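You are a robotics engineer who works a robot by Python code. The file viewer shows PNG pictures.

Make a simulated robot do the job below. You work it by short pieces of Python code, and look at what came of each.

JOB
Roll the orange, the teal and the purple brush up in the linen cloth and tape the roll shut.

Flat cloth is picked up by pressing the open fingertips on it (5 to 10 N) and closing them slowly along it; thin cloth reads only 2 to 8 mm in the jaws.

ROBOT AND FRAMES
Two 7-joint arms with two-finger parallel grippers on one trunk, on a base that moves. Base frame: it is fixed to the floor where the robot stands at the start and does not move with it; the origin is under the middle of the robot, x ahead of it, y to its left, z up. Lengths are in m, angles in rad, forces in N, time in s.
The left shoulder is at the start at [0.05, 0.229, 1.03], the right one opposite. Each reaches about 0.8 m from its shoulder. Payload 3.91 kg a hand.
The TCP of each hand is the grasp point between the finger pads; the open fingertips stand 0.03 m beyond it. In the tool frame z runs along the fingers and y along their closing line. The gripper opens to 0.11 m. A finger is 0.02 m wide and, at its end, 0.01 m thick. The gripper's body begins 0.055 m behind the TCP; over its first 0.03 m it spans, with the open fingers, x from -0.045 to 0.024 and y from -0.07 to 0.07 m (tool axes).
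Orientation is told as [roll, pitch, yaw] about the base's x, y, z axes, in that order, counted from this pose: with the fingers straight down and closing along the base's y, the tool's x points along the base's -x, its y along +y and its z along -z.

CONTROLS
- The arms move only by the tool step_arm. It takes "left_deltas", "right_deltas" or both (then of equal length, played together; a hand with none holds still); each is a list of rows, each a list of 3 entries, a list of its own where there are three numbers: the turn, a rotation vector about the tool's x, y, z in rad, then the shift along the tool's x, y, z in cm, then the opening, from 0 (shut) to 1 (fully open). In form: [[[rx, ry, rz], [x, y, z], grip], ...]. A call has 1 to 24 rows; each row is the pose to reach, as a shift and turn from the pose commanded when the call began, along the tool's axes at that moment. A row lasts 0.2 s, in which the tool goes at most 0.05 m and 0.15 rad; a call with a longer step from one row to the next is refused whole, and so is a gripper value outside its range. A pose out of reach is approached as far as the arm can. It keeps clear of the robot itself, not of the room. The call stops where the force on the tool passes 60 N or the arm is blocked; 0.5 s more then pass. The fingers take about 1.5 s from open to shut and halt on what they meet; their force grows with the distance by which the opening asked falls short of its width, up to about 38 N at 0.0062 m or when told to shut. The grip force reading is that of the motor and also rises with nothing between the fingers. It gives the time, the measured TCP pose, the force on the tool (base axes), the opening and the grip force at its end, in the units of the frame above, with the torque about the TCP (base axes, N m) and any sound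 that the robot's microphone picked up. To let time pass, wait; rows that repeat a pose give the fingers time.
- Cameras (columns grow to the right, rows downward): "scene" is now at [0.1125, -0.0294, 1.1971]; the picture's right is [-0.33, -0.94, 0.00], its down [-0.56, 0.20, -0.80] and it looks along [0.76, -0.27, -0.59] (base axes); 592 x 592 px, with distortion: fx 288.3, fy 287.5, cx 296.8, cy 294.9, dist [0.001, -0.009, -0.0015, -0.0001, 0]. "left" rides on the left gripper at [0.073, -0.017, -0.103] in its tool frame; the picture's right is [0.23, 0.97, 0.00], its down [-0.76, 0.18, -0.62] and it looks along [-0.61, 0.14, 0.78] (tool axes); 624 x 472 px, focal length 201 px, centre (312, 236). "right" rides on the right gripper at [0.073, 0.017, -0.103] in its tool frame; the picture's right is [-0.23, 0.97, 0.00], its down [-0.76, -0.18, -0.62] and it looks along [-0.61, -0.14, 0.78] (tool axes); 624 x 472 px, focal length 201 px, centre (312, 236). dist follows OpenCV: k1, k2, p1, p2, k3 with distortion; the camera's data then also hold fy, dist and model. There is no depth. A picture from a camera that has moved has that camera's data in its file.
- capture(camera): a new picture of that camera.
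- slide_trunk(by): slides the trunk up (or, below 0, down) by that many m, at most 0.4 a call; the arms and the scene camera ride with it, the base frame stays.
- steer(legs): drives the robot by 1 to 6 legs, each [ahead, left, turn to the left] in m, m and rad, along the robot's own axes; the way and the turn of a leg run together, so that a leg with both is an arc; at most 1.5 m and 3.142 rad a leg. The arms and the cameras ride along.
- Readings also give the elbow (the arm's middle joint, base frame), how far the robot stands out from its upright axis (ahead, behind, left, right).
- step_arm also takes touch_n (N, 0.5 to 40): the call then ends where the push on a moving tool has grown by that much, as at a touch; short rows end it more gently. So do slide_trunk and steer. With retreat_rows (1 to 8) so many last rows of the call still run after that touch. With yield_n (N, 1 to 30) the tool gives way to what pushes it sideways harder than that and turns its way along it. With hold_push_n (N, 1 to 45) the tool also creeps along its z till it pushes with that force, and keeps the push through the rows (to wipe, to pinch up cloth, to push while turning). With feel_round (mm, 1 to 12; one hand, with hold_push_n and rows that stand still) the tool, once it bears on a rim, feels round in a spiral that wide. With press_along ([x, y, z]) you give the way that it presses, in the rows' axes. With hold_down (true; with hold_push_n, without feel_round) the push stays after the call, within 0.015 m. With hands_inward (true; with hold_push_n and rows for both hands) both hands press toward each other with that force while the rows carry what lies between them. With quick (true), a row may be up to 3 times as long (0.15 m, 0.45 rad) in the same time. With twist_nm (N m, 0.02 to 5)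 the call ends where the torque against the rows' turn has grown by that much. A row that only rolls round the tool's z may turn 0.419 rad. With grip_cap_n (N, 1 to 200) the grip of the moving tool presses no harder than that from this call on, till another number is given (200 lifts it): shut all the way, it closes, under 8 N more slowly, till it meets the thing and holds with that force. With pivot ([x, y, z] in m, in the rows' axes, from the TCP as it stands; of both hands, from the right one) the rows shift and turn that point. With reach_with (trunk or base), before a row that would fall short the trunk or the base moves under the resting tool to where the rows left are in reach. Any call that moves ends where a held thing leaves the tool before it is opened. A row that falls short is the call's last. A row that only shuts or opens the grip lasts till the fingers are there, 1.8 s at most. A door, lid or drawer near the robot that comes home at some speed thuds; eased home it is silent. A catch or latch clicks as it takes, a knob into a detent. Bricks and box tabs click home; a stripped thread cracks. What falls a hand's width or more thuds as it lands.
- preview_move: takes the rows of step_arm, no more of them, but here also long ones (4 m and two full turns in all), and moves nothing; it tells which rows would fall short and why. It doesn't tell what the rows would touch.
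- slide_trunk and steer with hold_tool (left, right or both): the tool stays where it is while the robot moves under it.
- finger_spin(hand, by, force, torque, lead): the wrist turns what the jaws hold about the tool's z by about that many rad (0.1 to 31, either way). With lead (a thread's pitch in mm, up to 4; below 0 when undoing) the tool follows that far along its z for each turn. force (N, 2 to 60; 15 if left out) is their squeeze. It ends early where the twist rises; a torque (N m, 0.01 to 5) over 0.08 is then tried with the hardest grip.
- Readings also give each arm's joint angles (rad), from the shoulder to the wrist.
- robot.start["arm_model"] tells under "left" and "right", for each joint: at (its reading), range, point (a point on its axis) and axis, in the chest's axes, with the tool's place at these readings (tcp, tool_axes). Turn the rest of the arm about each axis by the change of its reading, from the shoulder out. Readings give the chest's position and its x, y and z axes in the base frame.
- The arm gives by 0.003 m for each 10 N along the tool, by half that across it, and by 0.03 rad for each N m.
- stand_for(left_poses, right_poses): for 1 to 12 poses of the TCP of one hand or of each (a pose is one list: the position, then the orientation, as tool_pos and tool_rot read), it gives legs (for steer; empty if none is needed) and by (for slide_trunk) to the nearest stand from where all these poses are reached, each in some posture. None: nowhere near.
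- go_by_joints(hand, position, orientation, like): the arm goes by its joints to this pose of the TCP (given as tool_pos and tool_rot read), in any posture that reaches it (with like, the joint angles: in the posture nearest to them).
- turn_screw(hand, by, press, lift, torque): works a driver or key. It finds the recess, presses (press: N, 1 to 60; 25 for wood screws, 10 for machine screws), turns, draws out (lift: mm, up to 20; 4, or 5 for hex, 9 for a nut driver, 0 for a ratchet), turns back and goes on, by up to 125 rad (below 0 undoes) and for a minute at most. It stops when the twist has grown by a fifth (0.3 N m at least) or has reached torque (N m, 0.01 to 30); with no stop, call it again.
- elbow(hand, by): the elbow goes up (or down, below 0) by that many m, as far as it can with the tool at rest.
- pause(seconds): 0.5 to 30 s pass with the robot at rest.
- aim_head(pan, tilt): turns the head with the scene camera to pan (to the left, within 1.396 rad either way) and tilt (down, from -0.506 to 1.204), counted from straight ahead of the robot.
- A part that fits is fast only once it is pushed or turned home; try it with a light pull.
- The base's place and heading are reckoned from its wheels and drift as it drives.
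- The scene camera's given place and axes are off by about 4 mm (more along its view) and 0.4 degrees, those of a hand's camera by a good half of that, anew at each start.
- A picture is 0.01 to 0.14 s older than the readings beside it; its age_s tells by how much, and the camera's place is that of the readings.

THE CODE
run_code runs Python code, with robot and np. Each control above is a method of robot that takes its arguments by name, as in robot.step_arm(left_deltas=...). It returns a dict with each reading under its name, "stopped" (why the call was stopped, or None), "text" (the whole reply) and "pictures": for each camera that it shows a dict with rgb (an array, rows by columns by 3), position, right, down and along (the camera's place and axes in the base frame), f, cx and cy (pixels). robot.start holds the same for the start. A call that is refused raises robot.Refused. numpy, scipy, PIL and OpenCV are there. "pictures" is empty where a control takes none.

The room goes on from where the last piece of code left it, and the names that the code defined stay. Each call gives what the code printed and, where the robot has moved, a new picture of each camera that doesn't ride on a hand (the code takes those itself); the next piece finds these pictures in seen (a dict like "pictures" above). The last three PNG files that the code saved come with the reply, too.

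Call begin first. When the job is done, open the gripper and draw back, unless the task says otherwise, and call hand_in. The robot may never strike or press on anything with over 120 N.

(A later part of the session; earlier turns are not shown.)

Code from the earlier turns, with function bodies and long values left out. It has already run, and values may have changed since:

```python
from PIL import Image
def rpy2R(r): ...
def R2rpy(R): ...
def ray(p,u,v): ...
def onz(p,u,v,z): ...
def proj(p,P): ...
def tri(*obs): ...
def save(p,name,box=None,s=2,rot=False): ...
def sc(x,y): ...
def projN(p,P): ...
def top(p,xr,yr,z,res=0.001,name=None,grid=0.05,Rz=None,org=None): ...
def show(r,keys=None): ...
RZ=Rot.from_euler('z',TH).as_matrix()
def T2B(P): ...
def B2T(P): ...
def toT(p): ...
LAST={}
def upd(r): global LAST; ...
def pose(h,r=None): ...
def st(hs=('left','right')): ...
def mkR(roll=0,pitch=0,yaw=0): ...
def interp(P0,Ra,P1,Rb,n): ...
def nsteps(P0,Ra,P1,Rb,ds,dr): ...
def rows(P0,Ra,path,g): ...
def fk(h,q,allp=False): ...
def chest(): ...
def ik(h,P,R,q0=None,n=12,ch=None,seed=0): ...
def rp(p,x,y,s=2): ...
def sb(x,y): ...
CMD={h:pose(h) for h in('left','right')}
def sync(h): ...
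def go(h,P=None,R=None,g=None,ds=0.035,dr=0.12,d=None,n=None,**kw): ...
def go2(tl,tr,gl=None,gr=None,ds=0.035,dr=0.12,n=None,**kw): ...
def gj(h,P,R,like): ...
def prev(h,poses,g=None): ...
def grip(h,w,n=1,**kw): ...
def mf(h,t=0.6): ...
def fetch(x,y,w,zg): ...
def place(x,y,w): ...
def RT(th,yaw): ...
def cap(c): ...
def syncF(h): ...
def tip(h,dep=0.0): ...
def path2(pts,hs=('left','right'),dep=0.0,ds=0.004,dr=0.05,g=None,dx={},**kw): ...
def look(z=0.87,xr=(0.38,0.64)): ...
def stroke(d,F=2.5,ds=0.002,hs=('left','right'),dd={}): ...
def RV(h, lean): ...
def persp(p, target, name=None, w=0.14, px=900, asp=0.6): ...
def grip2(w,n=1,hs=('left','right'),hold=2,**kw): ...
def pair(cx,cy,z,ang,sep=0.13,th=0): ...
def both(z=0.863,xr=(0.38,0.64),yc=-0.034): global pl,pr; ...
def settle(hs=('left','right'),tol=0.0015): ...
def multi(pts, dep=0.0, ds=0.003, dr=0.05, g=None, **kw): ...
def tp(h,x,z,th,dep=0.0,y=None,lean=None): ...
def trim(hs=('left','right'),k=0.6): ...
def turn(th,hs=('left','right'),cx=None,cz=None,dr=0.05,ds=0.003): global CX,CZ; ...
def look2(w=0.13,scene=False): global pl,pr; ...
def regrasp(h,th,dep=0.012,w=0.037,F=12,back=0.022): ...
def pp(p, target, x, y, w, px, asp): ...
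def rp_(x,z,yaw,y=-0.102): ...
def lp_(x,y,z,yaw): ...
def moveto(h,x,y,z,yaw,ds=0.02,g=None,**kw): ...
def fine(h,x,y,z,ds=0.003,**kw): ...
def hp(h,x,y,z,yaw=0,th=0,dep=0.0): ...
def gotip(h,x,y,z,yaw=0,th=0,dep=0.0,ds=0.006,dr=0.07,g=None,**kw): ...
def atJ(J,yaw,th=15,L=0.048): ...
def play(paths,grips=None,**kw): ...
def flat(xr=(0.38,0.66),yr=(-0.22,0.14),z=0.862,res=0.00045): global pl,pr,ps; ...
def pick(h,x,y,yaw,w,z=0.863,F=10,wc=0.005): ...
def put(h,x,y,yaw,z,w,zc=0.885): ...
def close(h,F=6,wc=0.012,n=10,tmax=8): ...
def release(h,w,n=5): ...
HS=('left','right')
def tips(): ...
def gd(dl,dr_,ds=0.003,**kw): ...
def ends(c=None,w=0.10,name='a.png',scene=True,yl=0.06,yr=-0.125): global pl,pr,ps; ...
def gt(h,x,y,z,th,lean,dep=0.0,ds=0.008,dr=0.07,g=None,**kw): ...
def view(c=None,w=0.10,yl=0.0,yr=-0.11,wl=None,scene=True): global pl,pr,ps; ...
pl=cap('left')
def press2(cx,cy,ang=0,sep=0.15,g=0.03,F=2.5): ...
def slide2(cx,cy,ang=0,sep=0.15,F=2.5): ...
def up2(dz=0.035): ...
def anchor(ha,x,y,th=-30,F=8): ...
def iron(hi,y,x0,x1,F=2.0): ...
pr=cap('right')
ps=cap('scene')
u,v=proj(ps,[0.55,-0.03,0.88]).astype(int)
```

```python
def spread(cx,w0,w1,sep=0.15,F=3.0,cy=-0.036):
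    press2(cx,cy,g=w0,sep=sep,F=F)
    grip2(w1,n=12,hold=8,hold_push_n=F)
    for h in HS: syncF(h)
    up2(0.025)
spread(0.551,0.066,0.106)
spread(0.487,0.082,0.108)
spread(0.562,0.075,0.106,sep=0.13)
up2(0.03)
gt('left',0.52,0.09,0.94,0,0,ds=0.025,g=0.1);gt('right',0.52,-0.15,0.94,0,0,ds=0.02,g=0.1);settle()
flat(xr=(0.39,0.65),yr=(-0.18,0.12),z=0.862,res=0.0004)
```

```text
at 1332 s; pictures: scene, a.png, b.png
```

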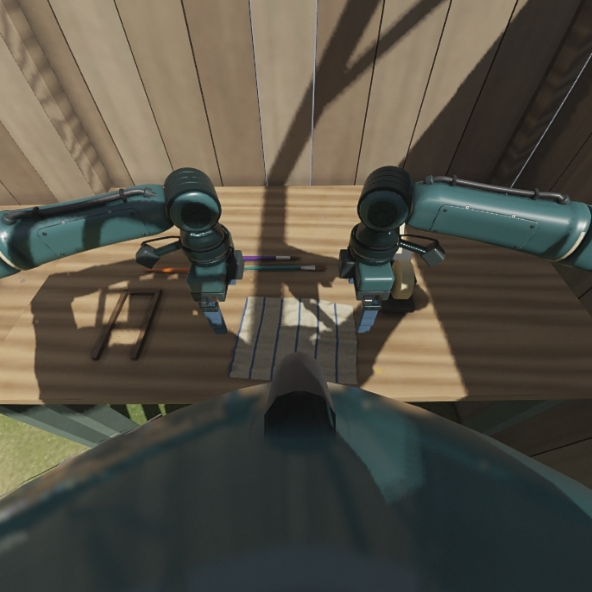

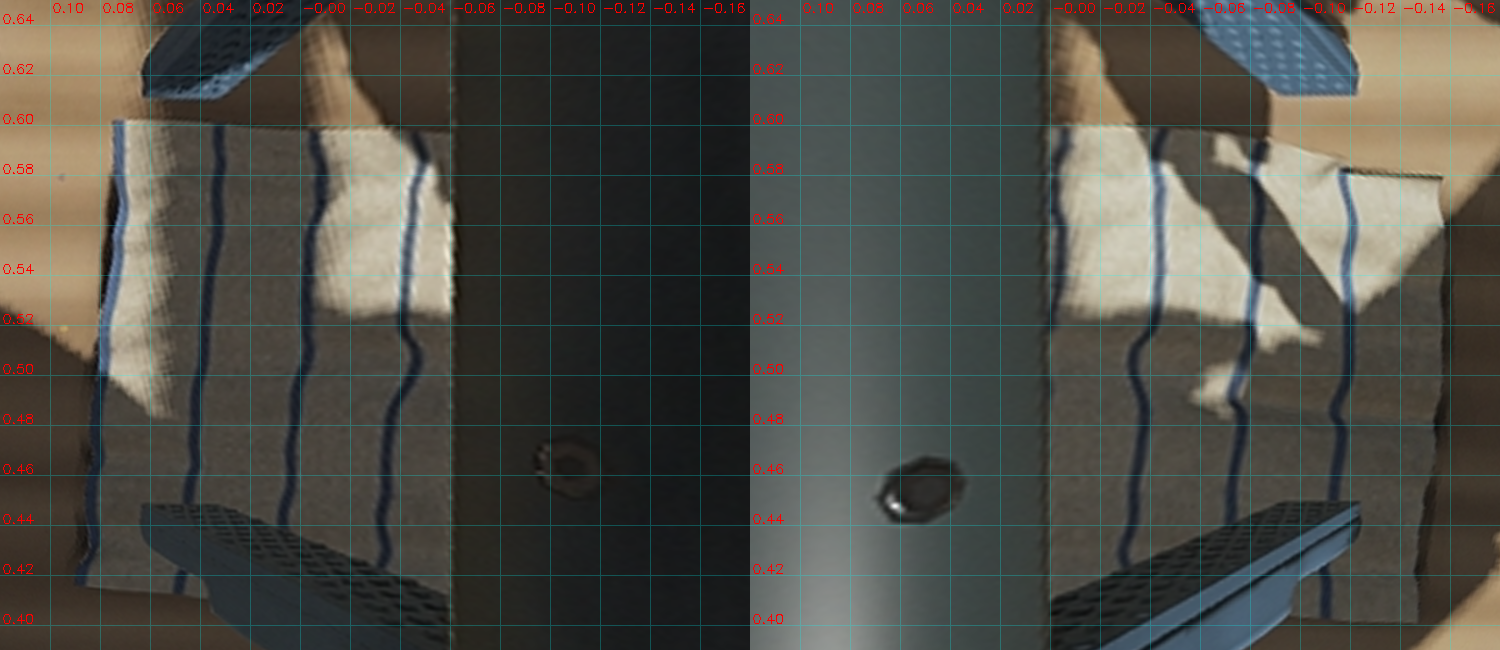

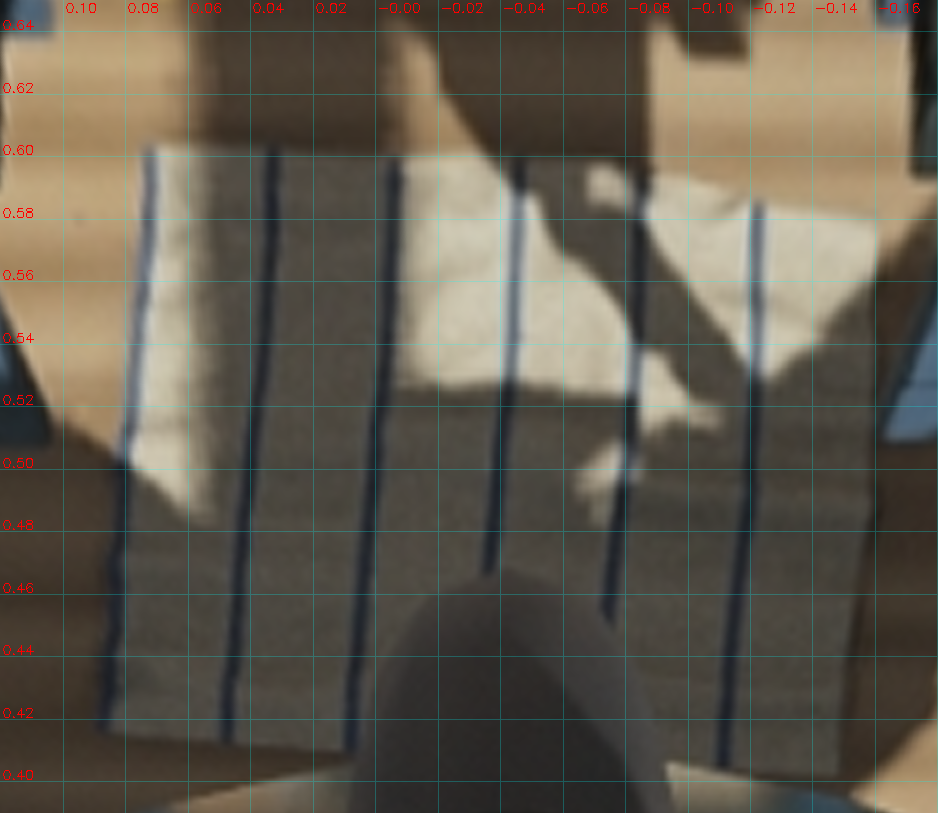

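```python
sync('left');sync('right')
press2(0.545,-0.041,ang=-3.7,g=0.04);slide2(0.57,-0.035,ang=0);up2(0.05)
gt('left',0.54,0.11,0.93,0,25,ds=0.025,g=0.1);gt('right',0.585,-0.125,0.91,0,0,ds=0.02,g=0.1);settle()
flat(xr=(0.41,0.66),yr=(-0.18,0.12),z=0.862,res=0.0004)
a=persp(pl,[0.55,0.02,0.862],w=0.24,px=800,asp=0.8);b=persp(pr,[0.60,-0.125,0.862],w=0.10,px=800,asp=0.8)
Image.fromarray(np.hstack([a,b])).save('a.png')
```

```text
at 1346 s; pictures: scene, b.png, a.png
```

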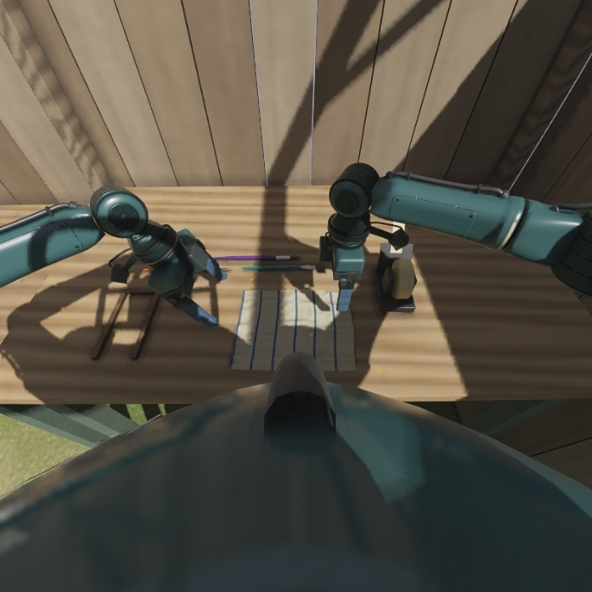

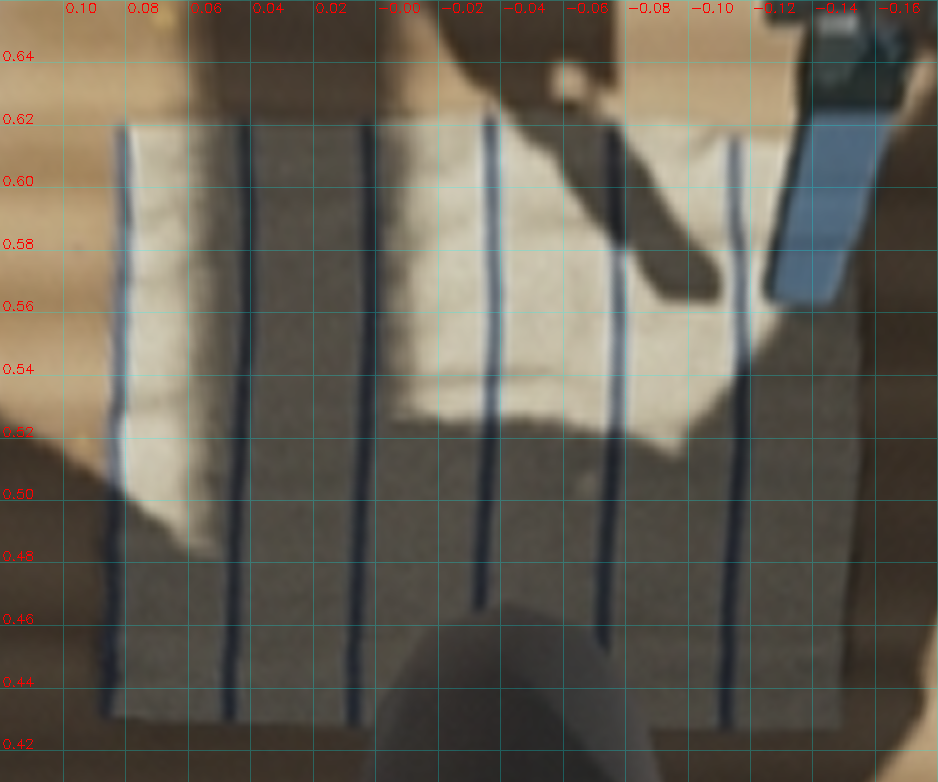

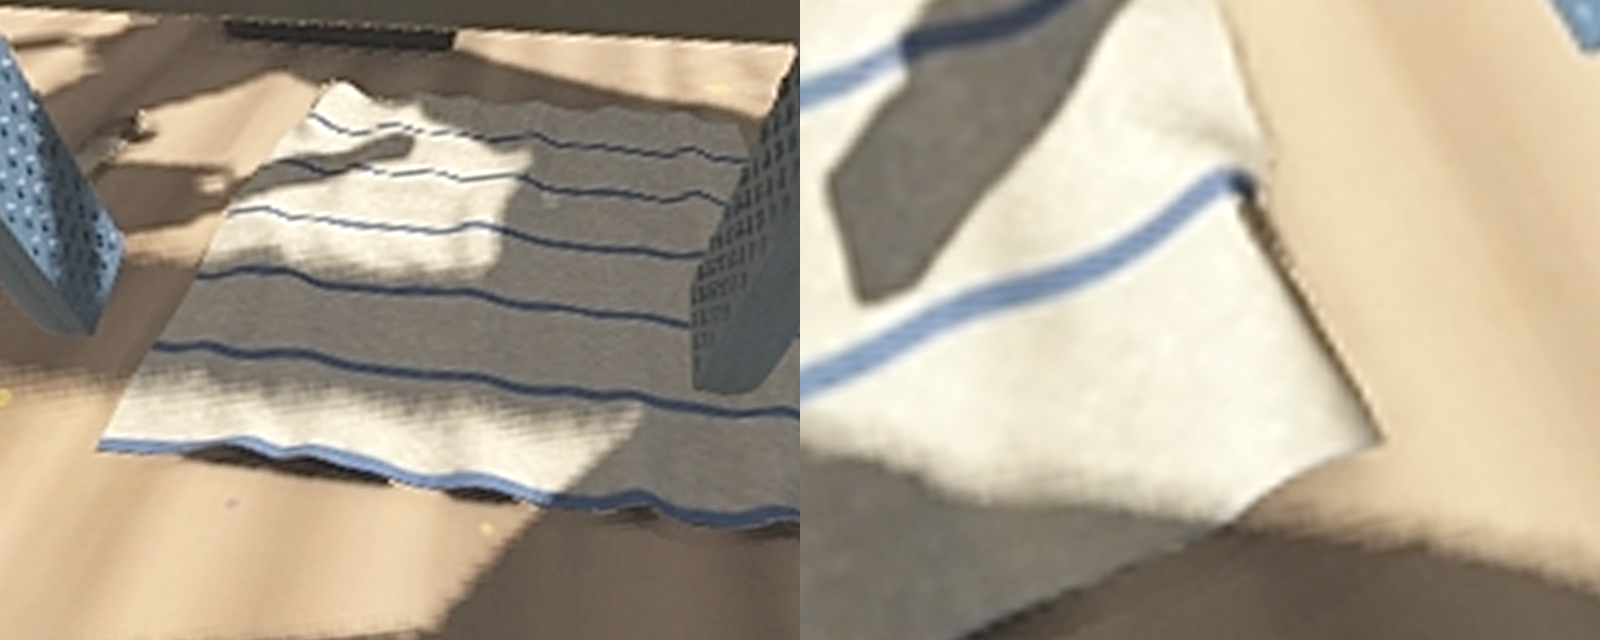

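```python
sync('left');sync('right')
gt('right',0.52,-0.16,0.95,0,0,ds=0.02,g=0.03)
gt('left',0.68,0.20,0.94,0,0,ds=0.025,g=0.10);settle(['left'])
pl=cap('left');a=top(pl,(0.66,0.74),(0.10,0.34),0.865,res=0.0002,grid=0.02)
gt('left',0.70,0.05,0.93,0,0,ds=0.025);settle(['left'])
pl=cap('left');b=top(pl,(0.66,0.74),(-0.06,0.18),0.866,res=0.0002,grid=0.02)
ps=cap('scene');c=top(ps,(0.66,0.74),(-0.12,0.12),0.866,res=0.0002,grid=0.02)
w=min(a.shape[1],b.shape[1],c.shape[1])
Image.fromarray(np.vstack([a[:,:w],b[:,:w],c[:,:w]])).save('a.png')
```

```text
at 1353 s; pictures: scene, a.png
```

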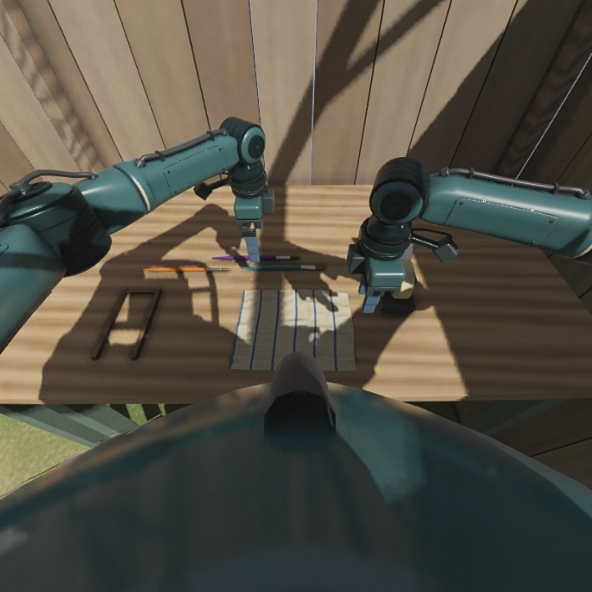

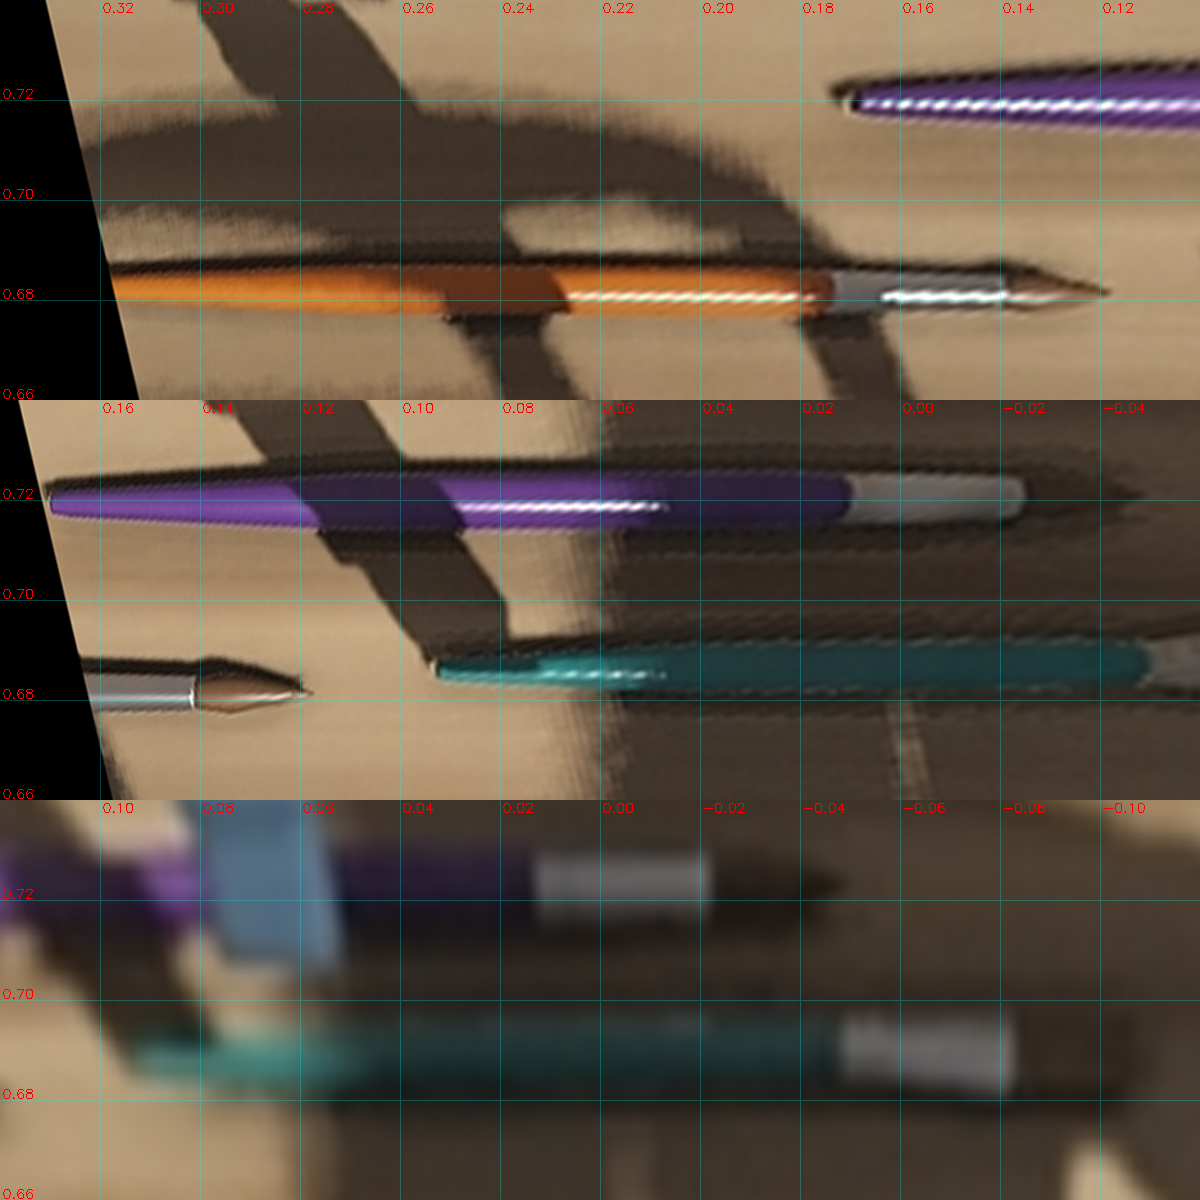

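```python
pick('left',0.682,0.225,0,0.02,z=0.8628,wc=0.005)
assert 0.0075<LAST['left_opening']<0.011
zg=tip('left')[2]
put('left',0.571,-0.030,0,zg+0.0005,0.016)
pick('left',0.7202,0.068,0,0.021,z=0.863,wc=0.007)
assert 0.009<LAST['left_opening']<0.013
zg=tip('left')[2]
put('left',0.5465,-0.026,0,zg+0.0005,0.016)
moveto('left',0.558,-0.035,0.885,0,g=0.046,grip_cap_n=200);settle(['left']);trim(['left'],0.7)
pl=cap('left');ps=cap('scene')
a=top(pl,(0.52,0.63),(-0.17,0.09),0.866,res=0.00025,grid=0.02);b=top(ps,(0.52,0.63),(-0.17,0.09),0.866,res=0.00025,grid=0.02)
Image.fromarray(np.vstack([a[:,:1040],b[:,:1040]])).save('a.png');print(tip('left'))
```

```text
at [0.6812 0.2249 0.864 ]
open 0.0088 19.1
put [ 0.5711 -0.0313  0.8653]
at [0.7197 0.0681 0.864 ]
open 0.0106 7.6
put [ 0.5466 -0.0249  0.8648]
[ 0.5581 -0.0345  0.8858]
at 1392 s; pictures: scene, a.png
```

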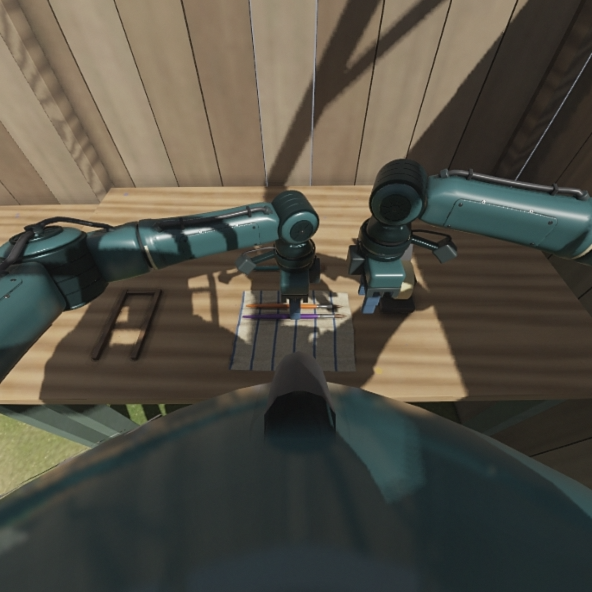

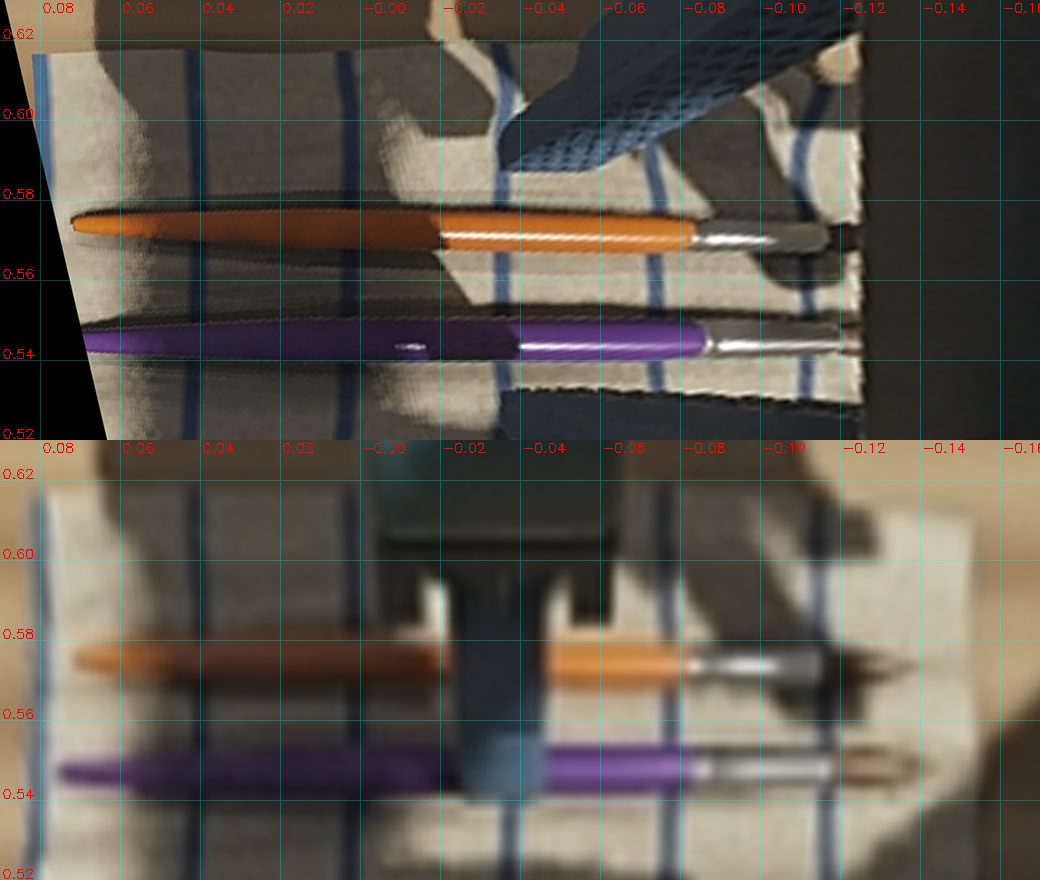

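```python
go('left',d=[0.0005,0,0.869-tip('left')[2]],ds=0.004,touch_n=2)
go('left',d=[0,0,0.8*(0.864-tip('left')[2])],ds=0.0015,touch_n=2);print(tip('left'))
grip('left',0.023,n=14,grip_cap_n=8);settle(['left'])
close('left',F=4,wc=0.0185,n=5);XG=tip('left')[0];print(XG)
release('left',0.028,n=6)
go('left',d=[0,0,0.03],ds=0.005)
pick('left',0.687,0.0,0.6,0.02,z=0.8628,wc=0.006)
assert 0.008<LAST['left_opening']<0.012
zg=tip('left')[2]
go('left',d=[0,0,0.03],ds=0.005)
moveto('left',XG+0.0025,-0.027,0.895,0,ds=0.015);trim(['left'],0.7)
pl=cap('left');ps=cap('scene')
a=top(pl,(0.52,0.63),(-0.17,0.09),0.866,res=0.00025,grid=0.02);b=top(ps,(0.52,0.63),(-0.17,0.09),0.866,res=0.00025,grid=0.02)
Image.fromarray(np.vstack([a[:,:1040],b[:,:1040]])).save('a.png');print(tip('left'))
```

```text
[ 0.559  -0.0347  0.8656]
closed left 0.0203 4.9 [-0.5  0.2  0. ]
0.559
at [6.867e-01 8.000e-04 8.647e-01]
open 0.0088 20.4
[ 0.5628 -0.0277  0.894 ]
at 1416 s; pictures: scene, a.png
```

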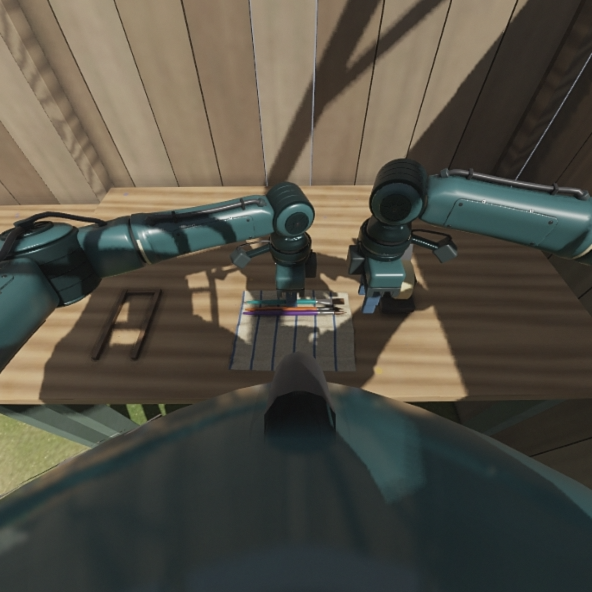

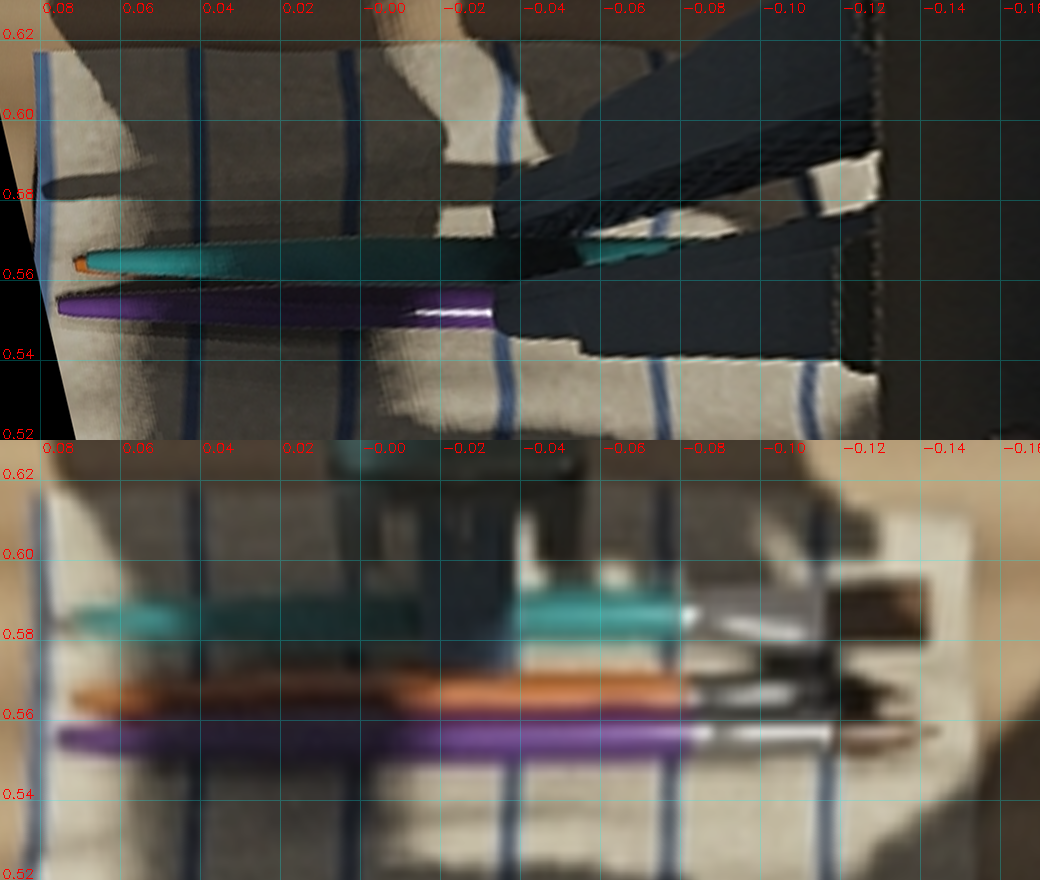

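```python
flat()
view((0.56,0.872),yl=-0.06,yr=-0.09,w=0.14,scene=False)
import os
os.rename('a.png','c.png')
flat()
print(tip('left'),tip('right'))
```

```text
[ 0.5628 -0.0277  0.894 ] [ 0.5187 -0.1629  0.9483]
at 1416 s; pictures: c.png, a.png, b.png
```

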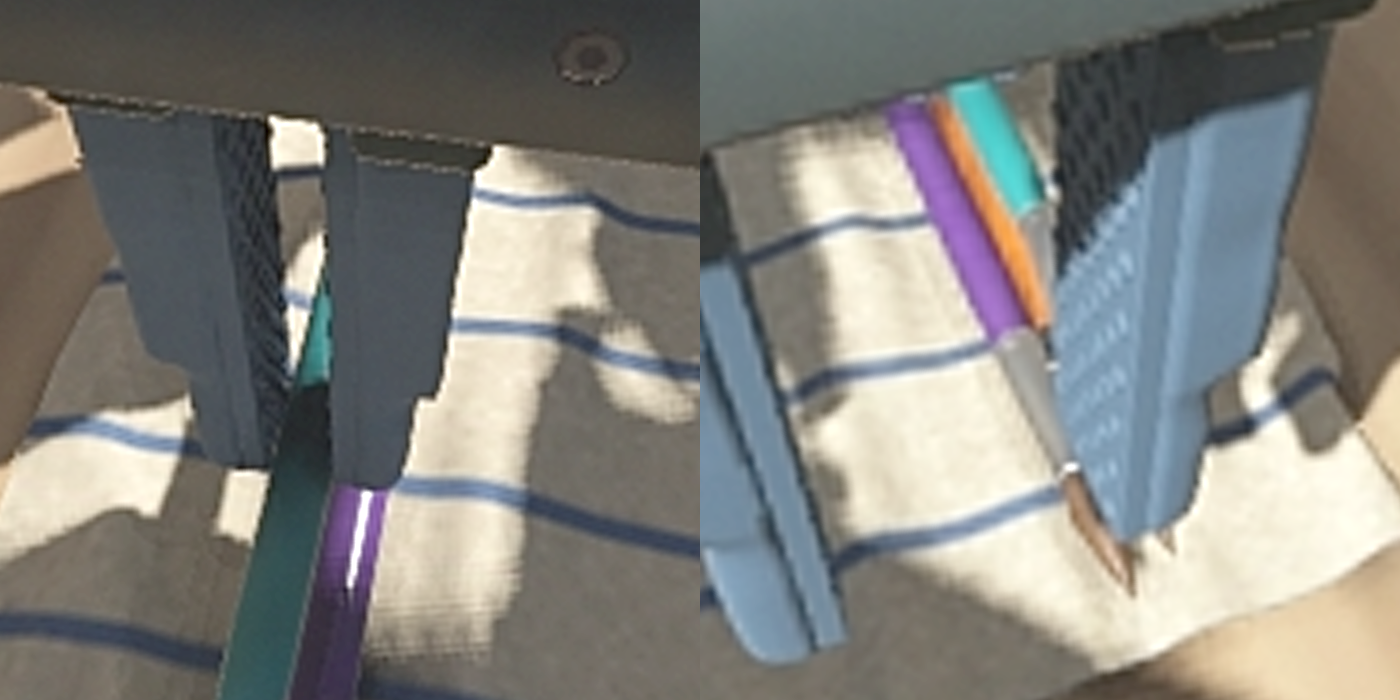

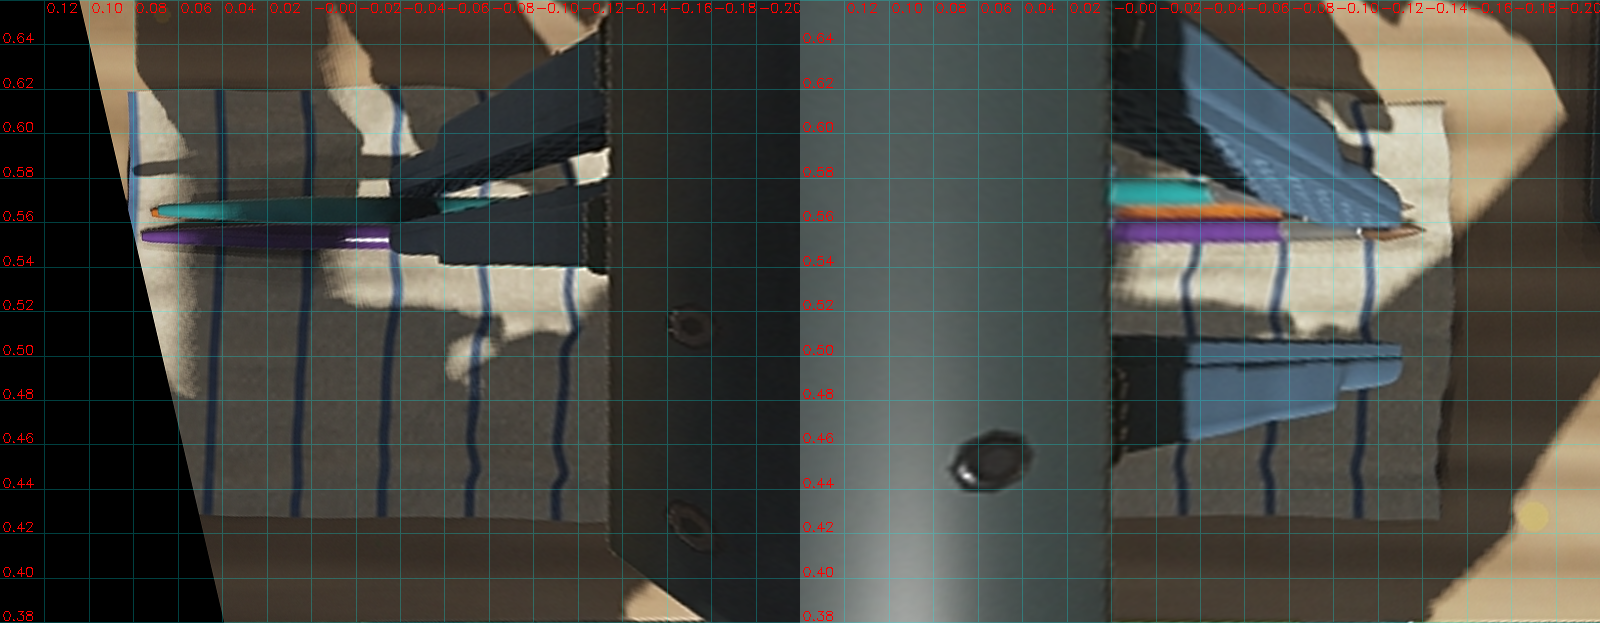

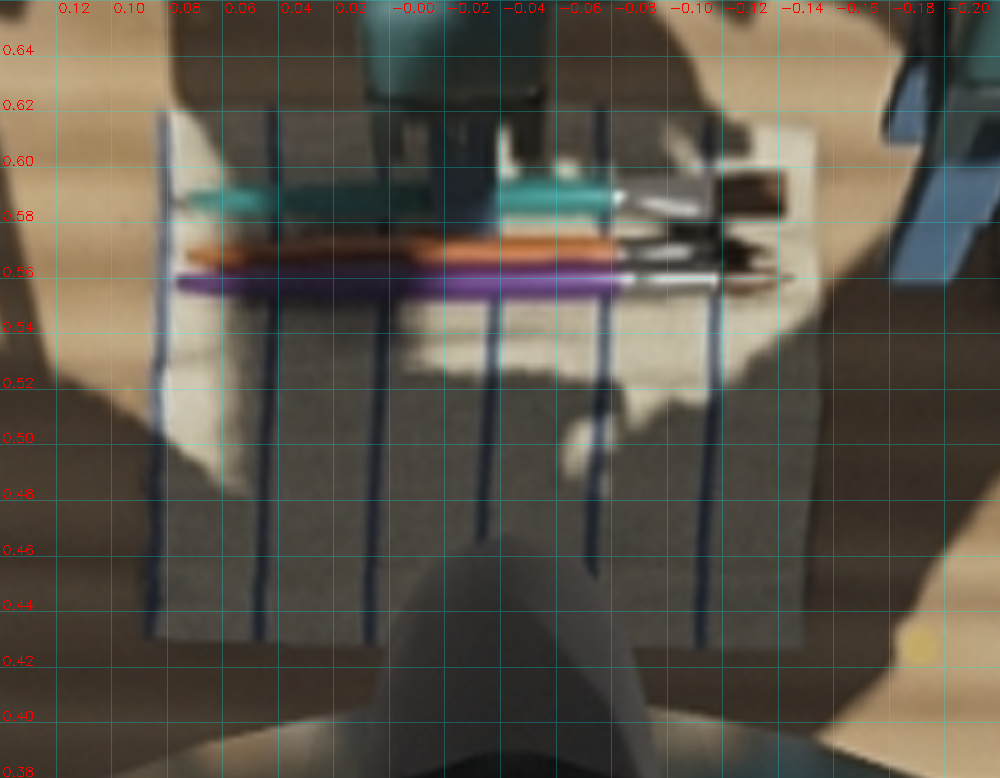

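```python
LEAN=0
fine('left',0.5615,-0.0277,0.880,ds=0.003,touch_n=1.5);print(tip('left'))
fine('left',0.5615,-0.0277,0.8755,ds=0.001,touch_n=1.0);print(tip('left'));st(['left'])
view((0.56,0.872),yl=0.03,yr=-0.09,w=0.12)
```

```text
[ 0.5596 -0.0273  0.8807]
[ 0.5628 -0.0267  0.8763]
left pos [ 0.5628 -0.0267  0.9063] rpy [-3.000e-03 -1.000e-03 -1.571e+00] F [-0.2  0.6 -0.7] M [0.03 0.02 0.  ] open 0.0088 gf 20.9
  t 1418.8 stopped None
at 1419 s; pictures: scene, a.png, b.png
```

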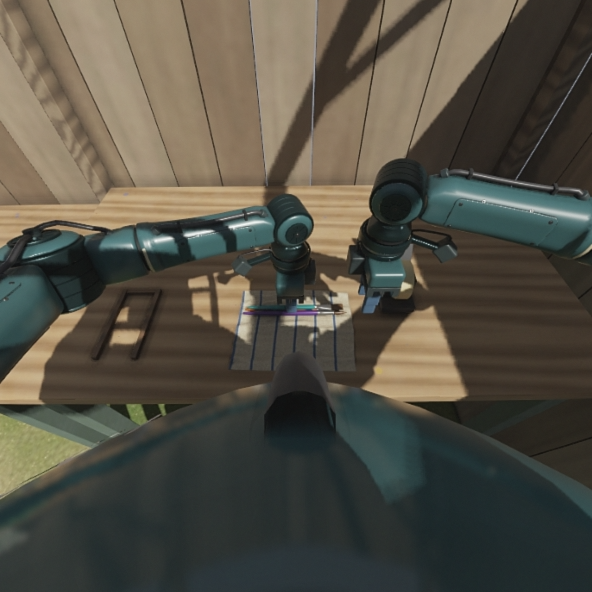

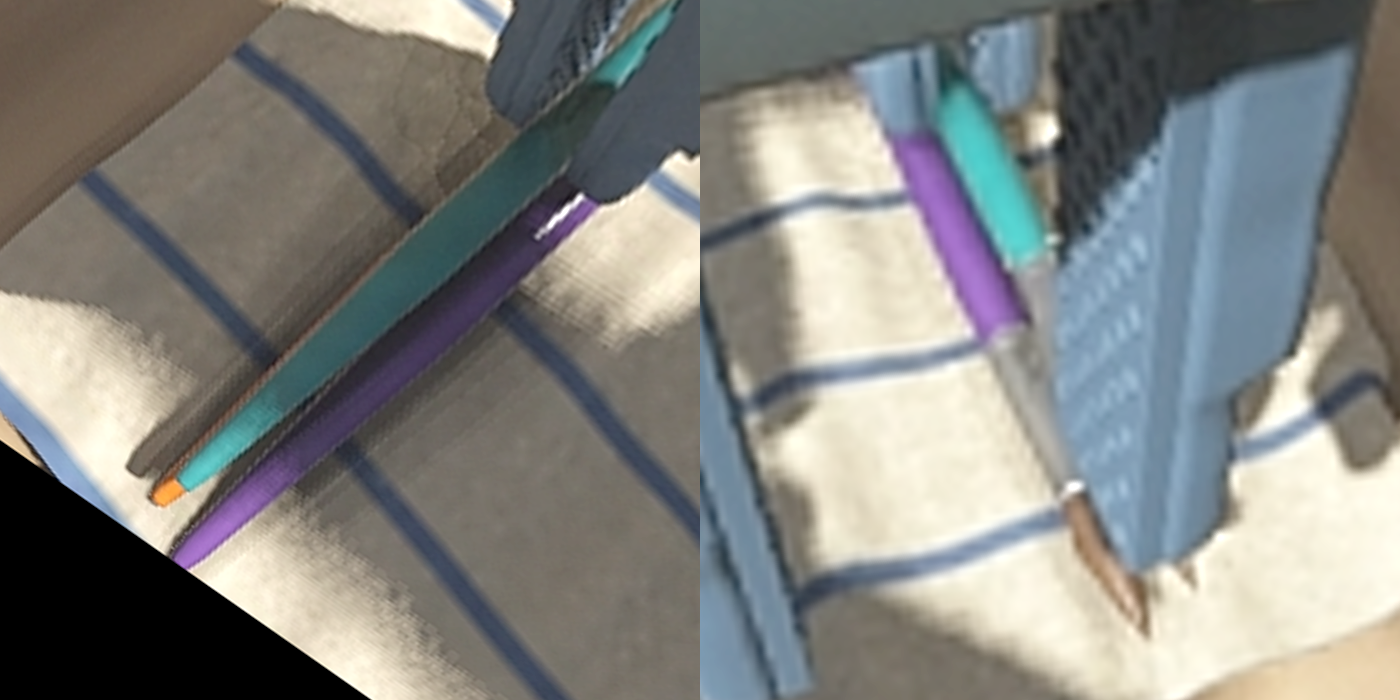

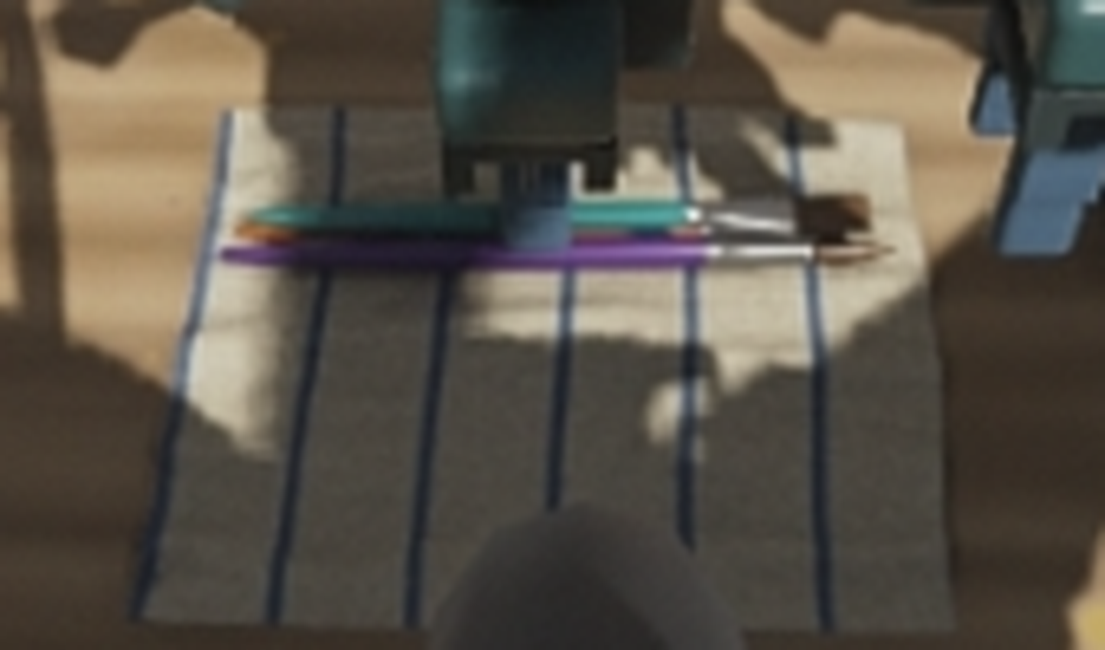

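```python
go('left',d=[-0.002,0,-0.0007],ds=0.001);print(tip('left'));st(['left'])
release('left',0.0135,n=4);print(tip('left'),LAST['left_opening'])
go('left',d=[0,0,0.03],ds=0.004)
view((0.56,0.872),yl=0.03,yr=-0.09,w=0.12)
```

```text
[ 0.5614 -0.0277  0.8744]
left pos [ 0.5615 -0.0277  0.9044] rpy [-3.000e-03 -1.000e-03 -1.571e+00] F [ 0.3  1.  -1. ] M [ 0.01 -0.02  0.01] open 0.0088 gf 20.7
  t 1419.5 stopped None
[ 0.5614 -0.0277  0.8743] 0.0127
at 1423 s; pictures: scene, a.png, b.png
```

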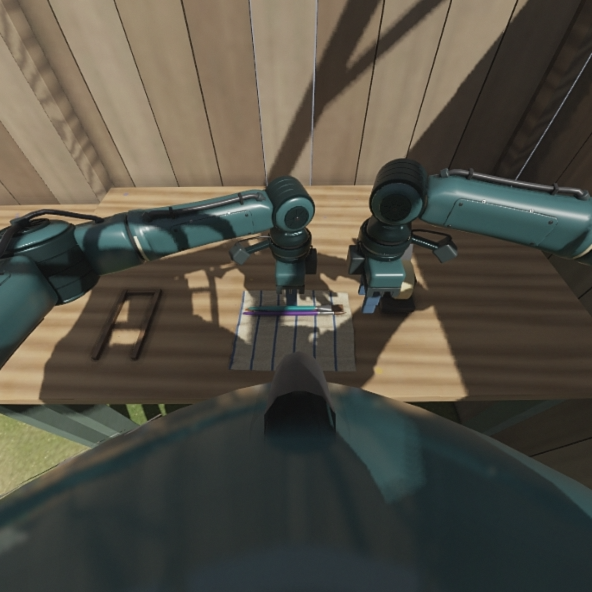

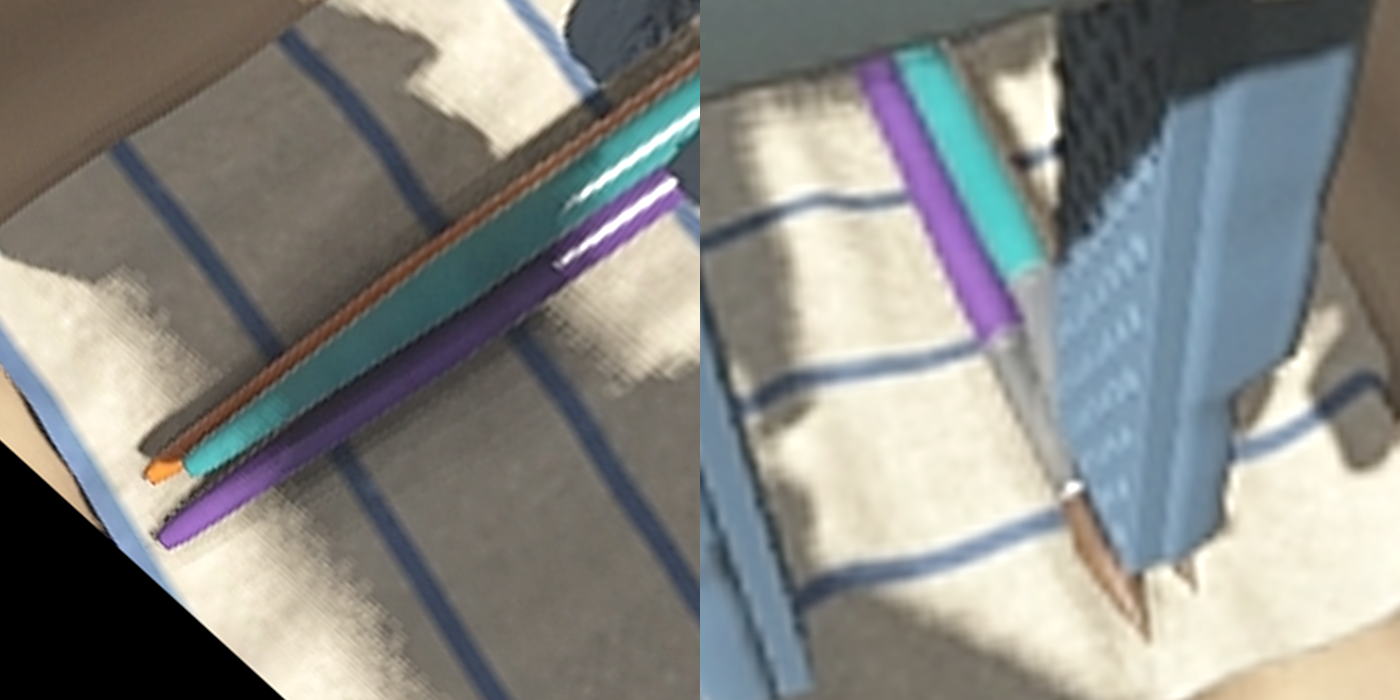

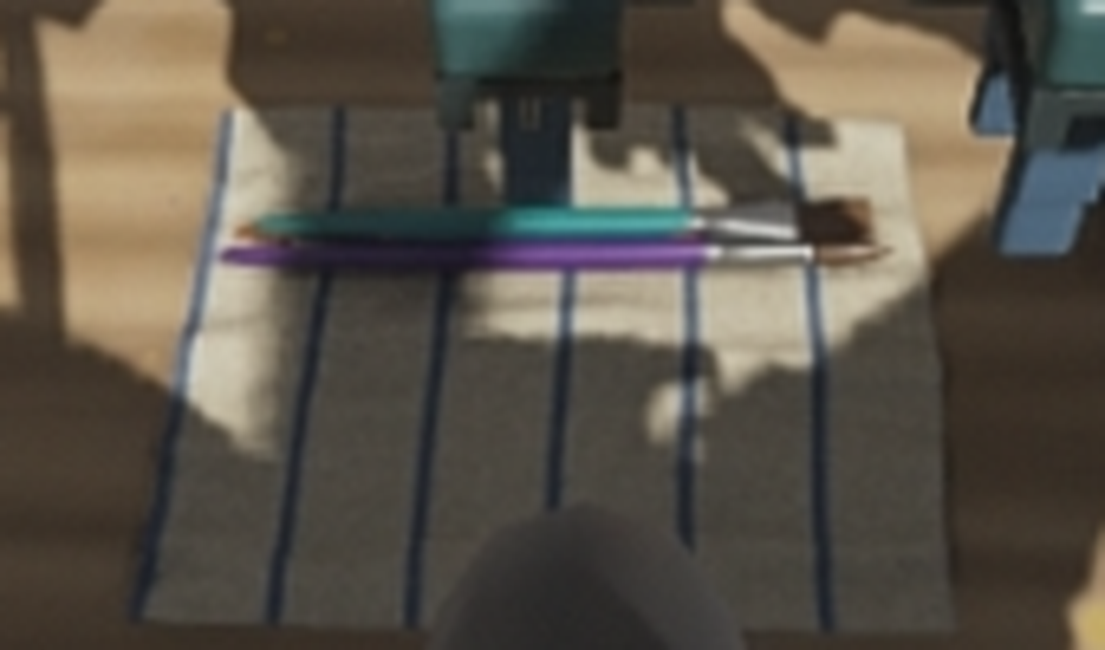

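```python
YY={'left':0.032,'right':-0.102};LEAN=0
go('left',d=[0,0,0.02],ds=0.01)
go2(tp('left',0.604,0.92,0),tp('right',0.598,0.92,0),gl=0.021/0.11,gr=0.021/0.11,ds=0.015,grip_cap_n=200);settle();trim(k=0.7)
go2(tp('left',0.604,0.872,0),tp('right',0.598,0.872,0),ds=0.008)
print(tips(),LAST['left_opening'],LAST['right_opening'])
pl=cap('left');pr=cap('right')
Image.fromarray(np.hstack([top(pl,(0.54,0.65),(-0.01,0.10),0.862,res=0.00016,grid=0.01),top(pr,(0.54,0.65),(-0.17,-0.06),0.862,res=0.00016,grid=0.01)])).save('a.png')
```

```text
{'left': array([0.6035, 0.0335, 0.8729]), 'right': array([ 0.5975, -0.1017,  0.873 ])} 0.0212 0.0208
at 1428 s; pictures: scene, a.png
```

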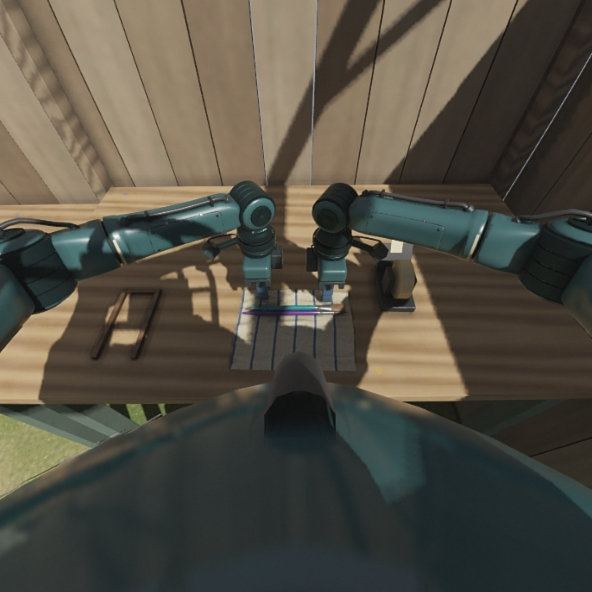

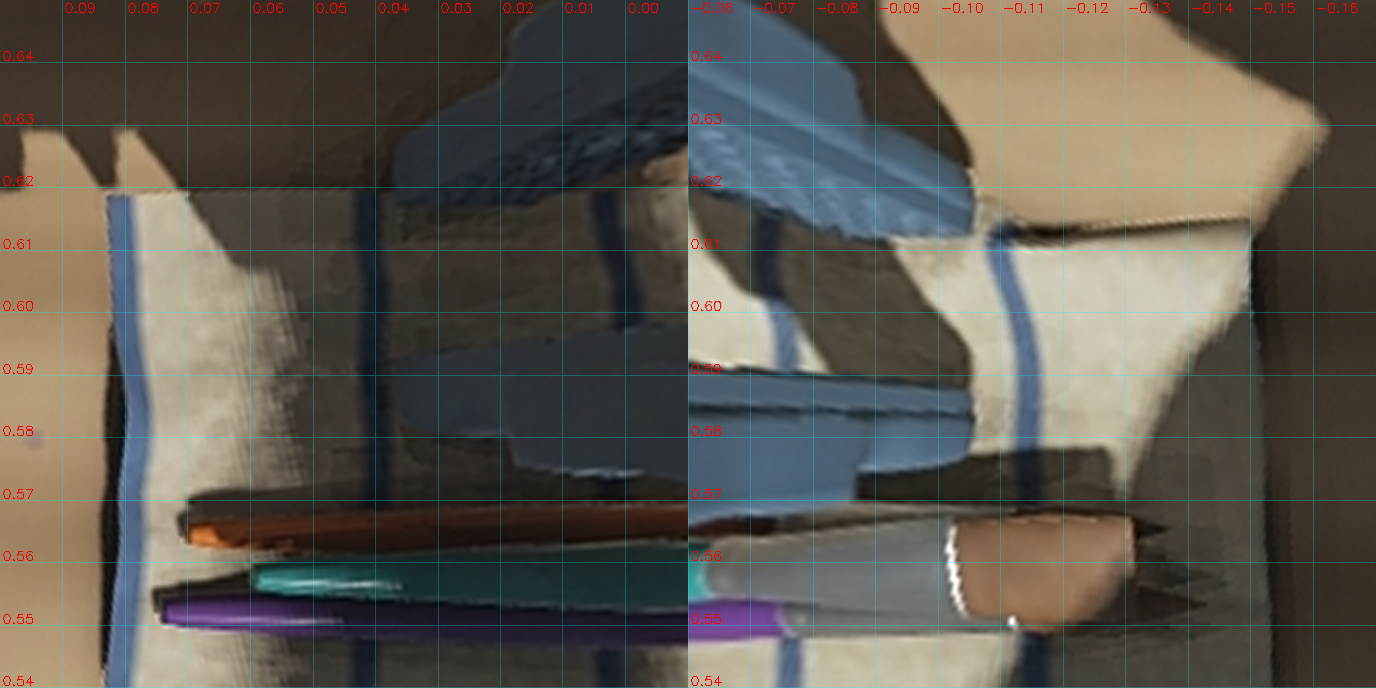

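```python
gd([0,0,-0.007],[0,0,-0.007],ds=0.003)
play({h:[CMD[h]]*10 for h in HS},hold_push_n=6)
for h in HS: syncF(h)
print(tips());st()
pl=cap('left');pr=cap('right')
Image.fromarray(np.hstack([top(pl,(0.54,0.65),(-0.01,0.10),0.862,res=0.00016,grid=0.01),top(pr,(0.54,0.65),(-0.17,-0.06),0.862,res=0.00016,grid=0.01)])).save('a.png')
```

```text
{'left': array([0.6045, 0.0331, 0.8616]), 'right': array([ 0.597 , -0.1013,  0.8611])}
left pos [0.6045 0.0332 0.8916] rpy [ 0.000e+00 -1.000e-03 -1.571e+00] F [-1.4  1.5  6. ] M [ 0.04 -0.02  0.04] open 0.0212 gf 0.0
right pos [ 0.5969 -0.1013  0.8911] rpy [-0.005  0.     1.567] F [-0.1 -1.2  5.3] M [-0.05  0.02  0.01] open 0.0208 gf 0.0
  t 1431.2 stopped None
at 1431 s; pictures: scene, a.png
```

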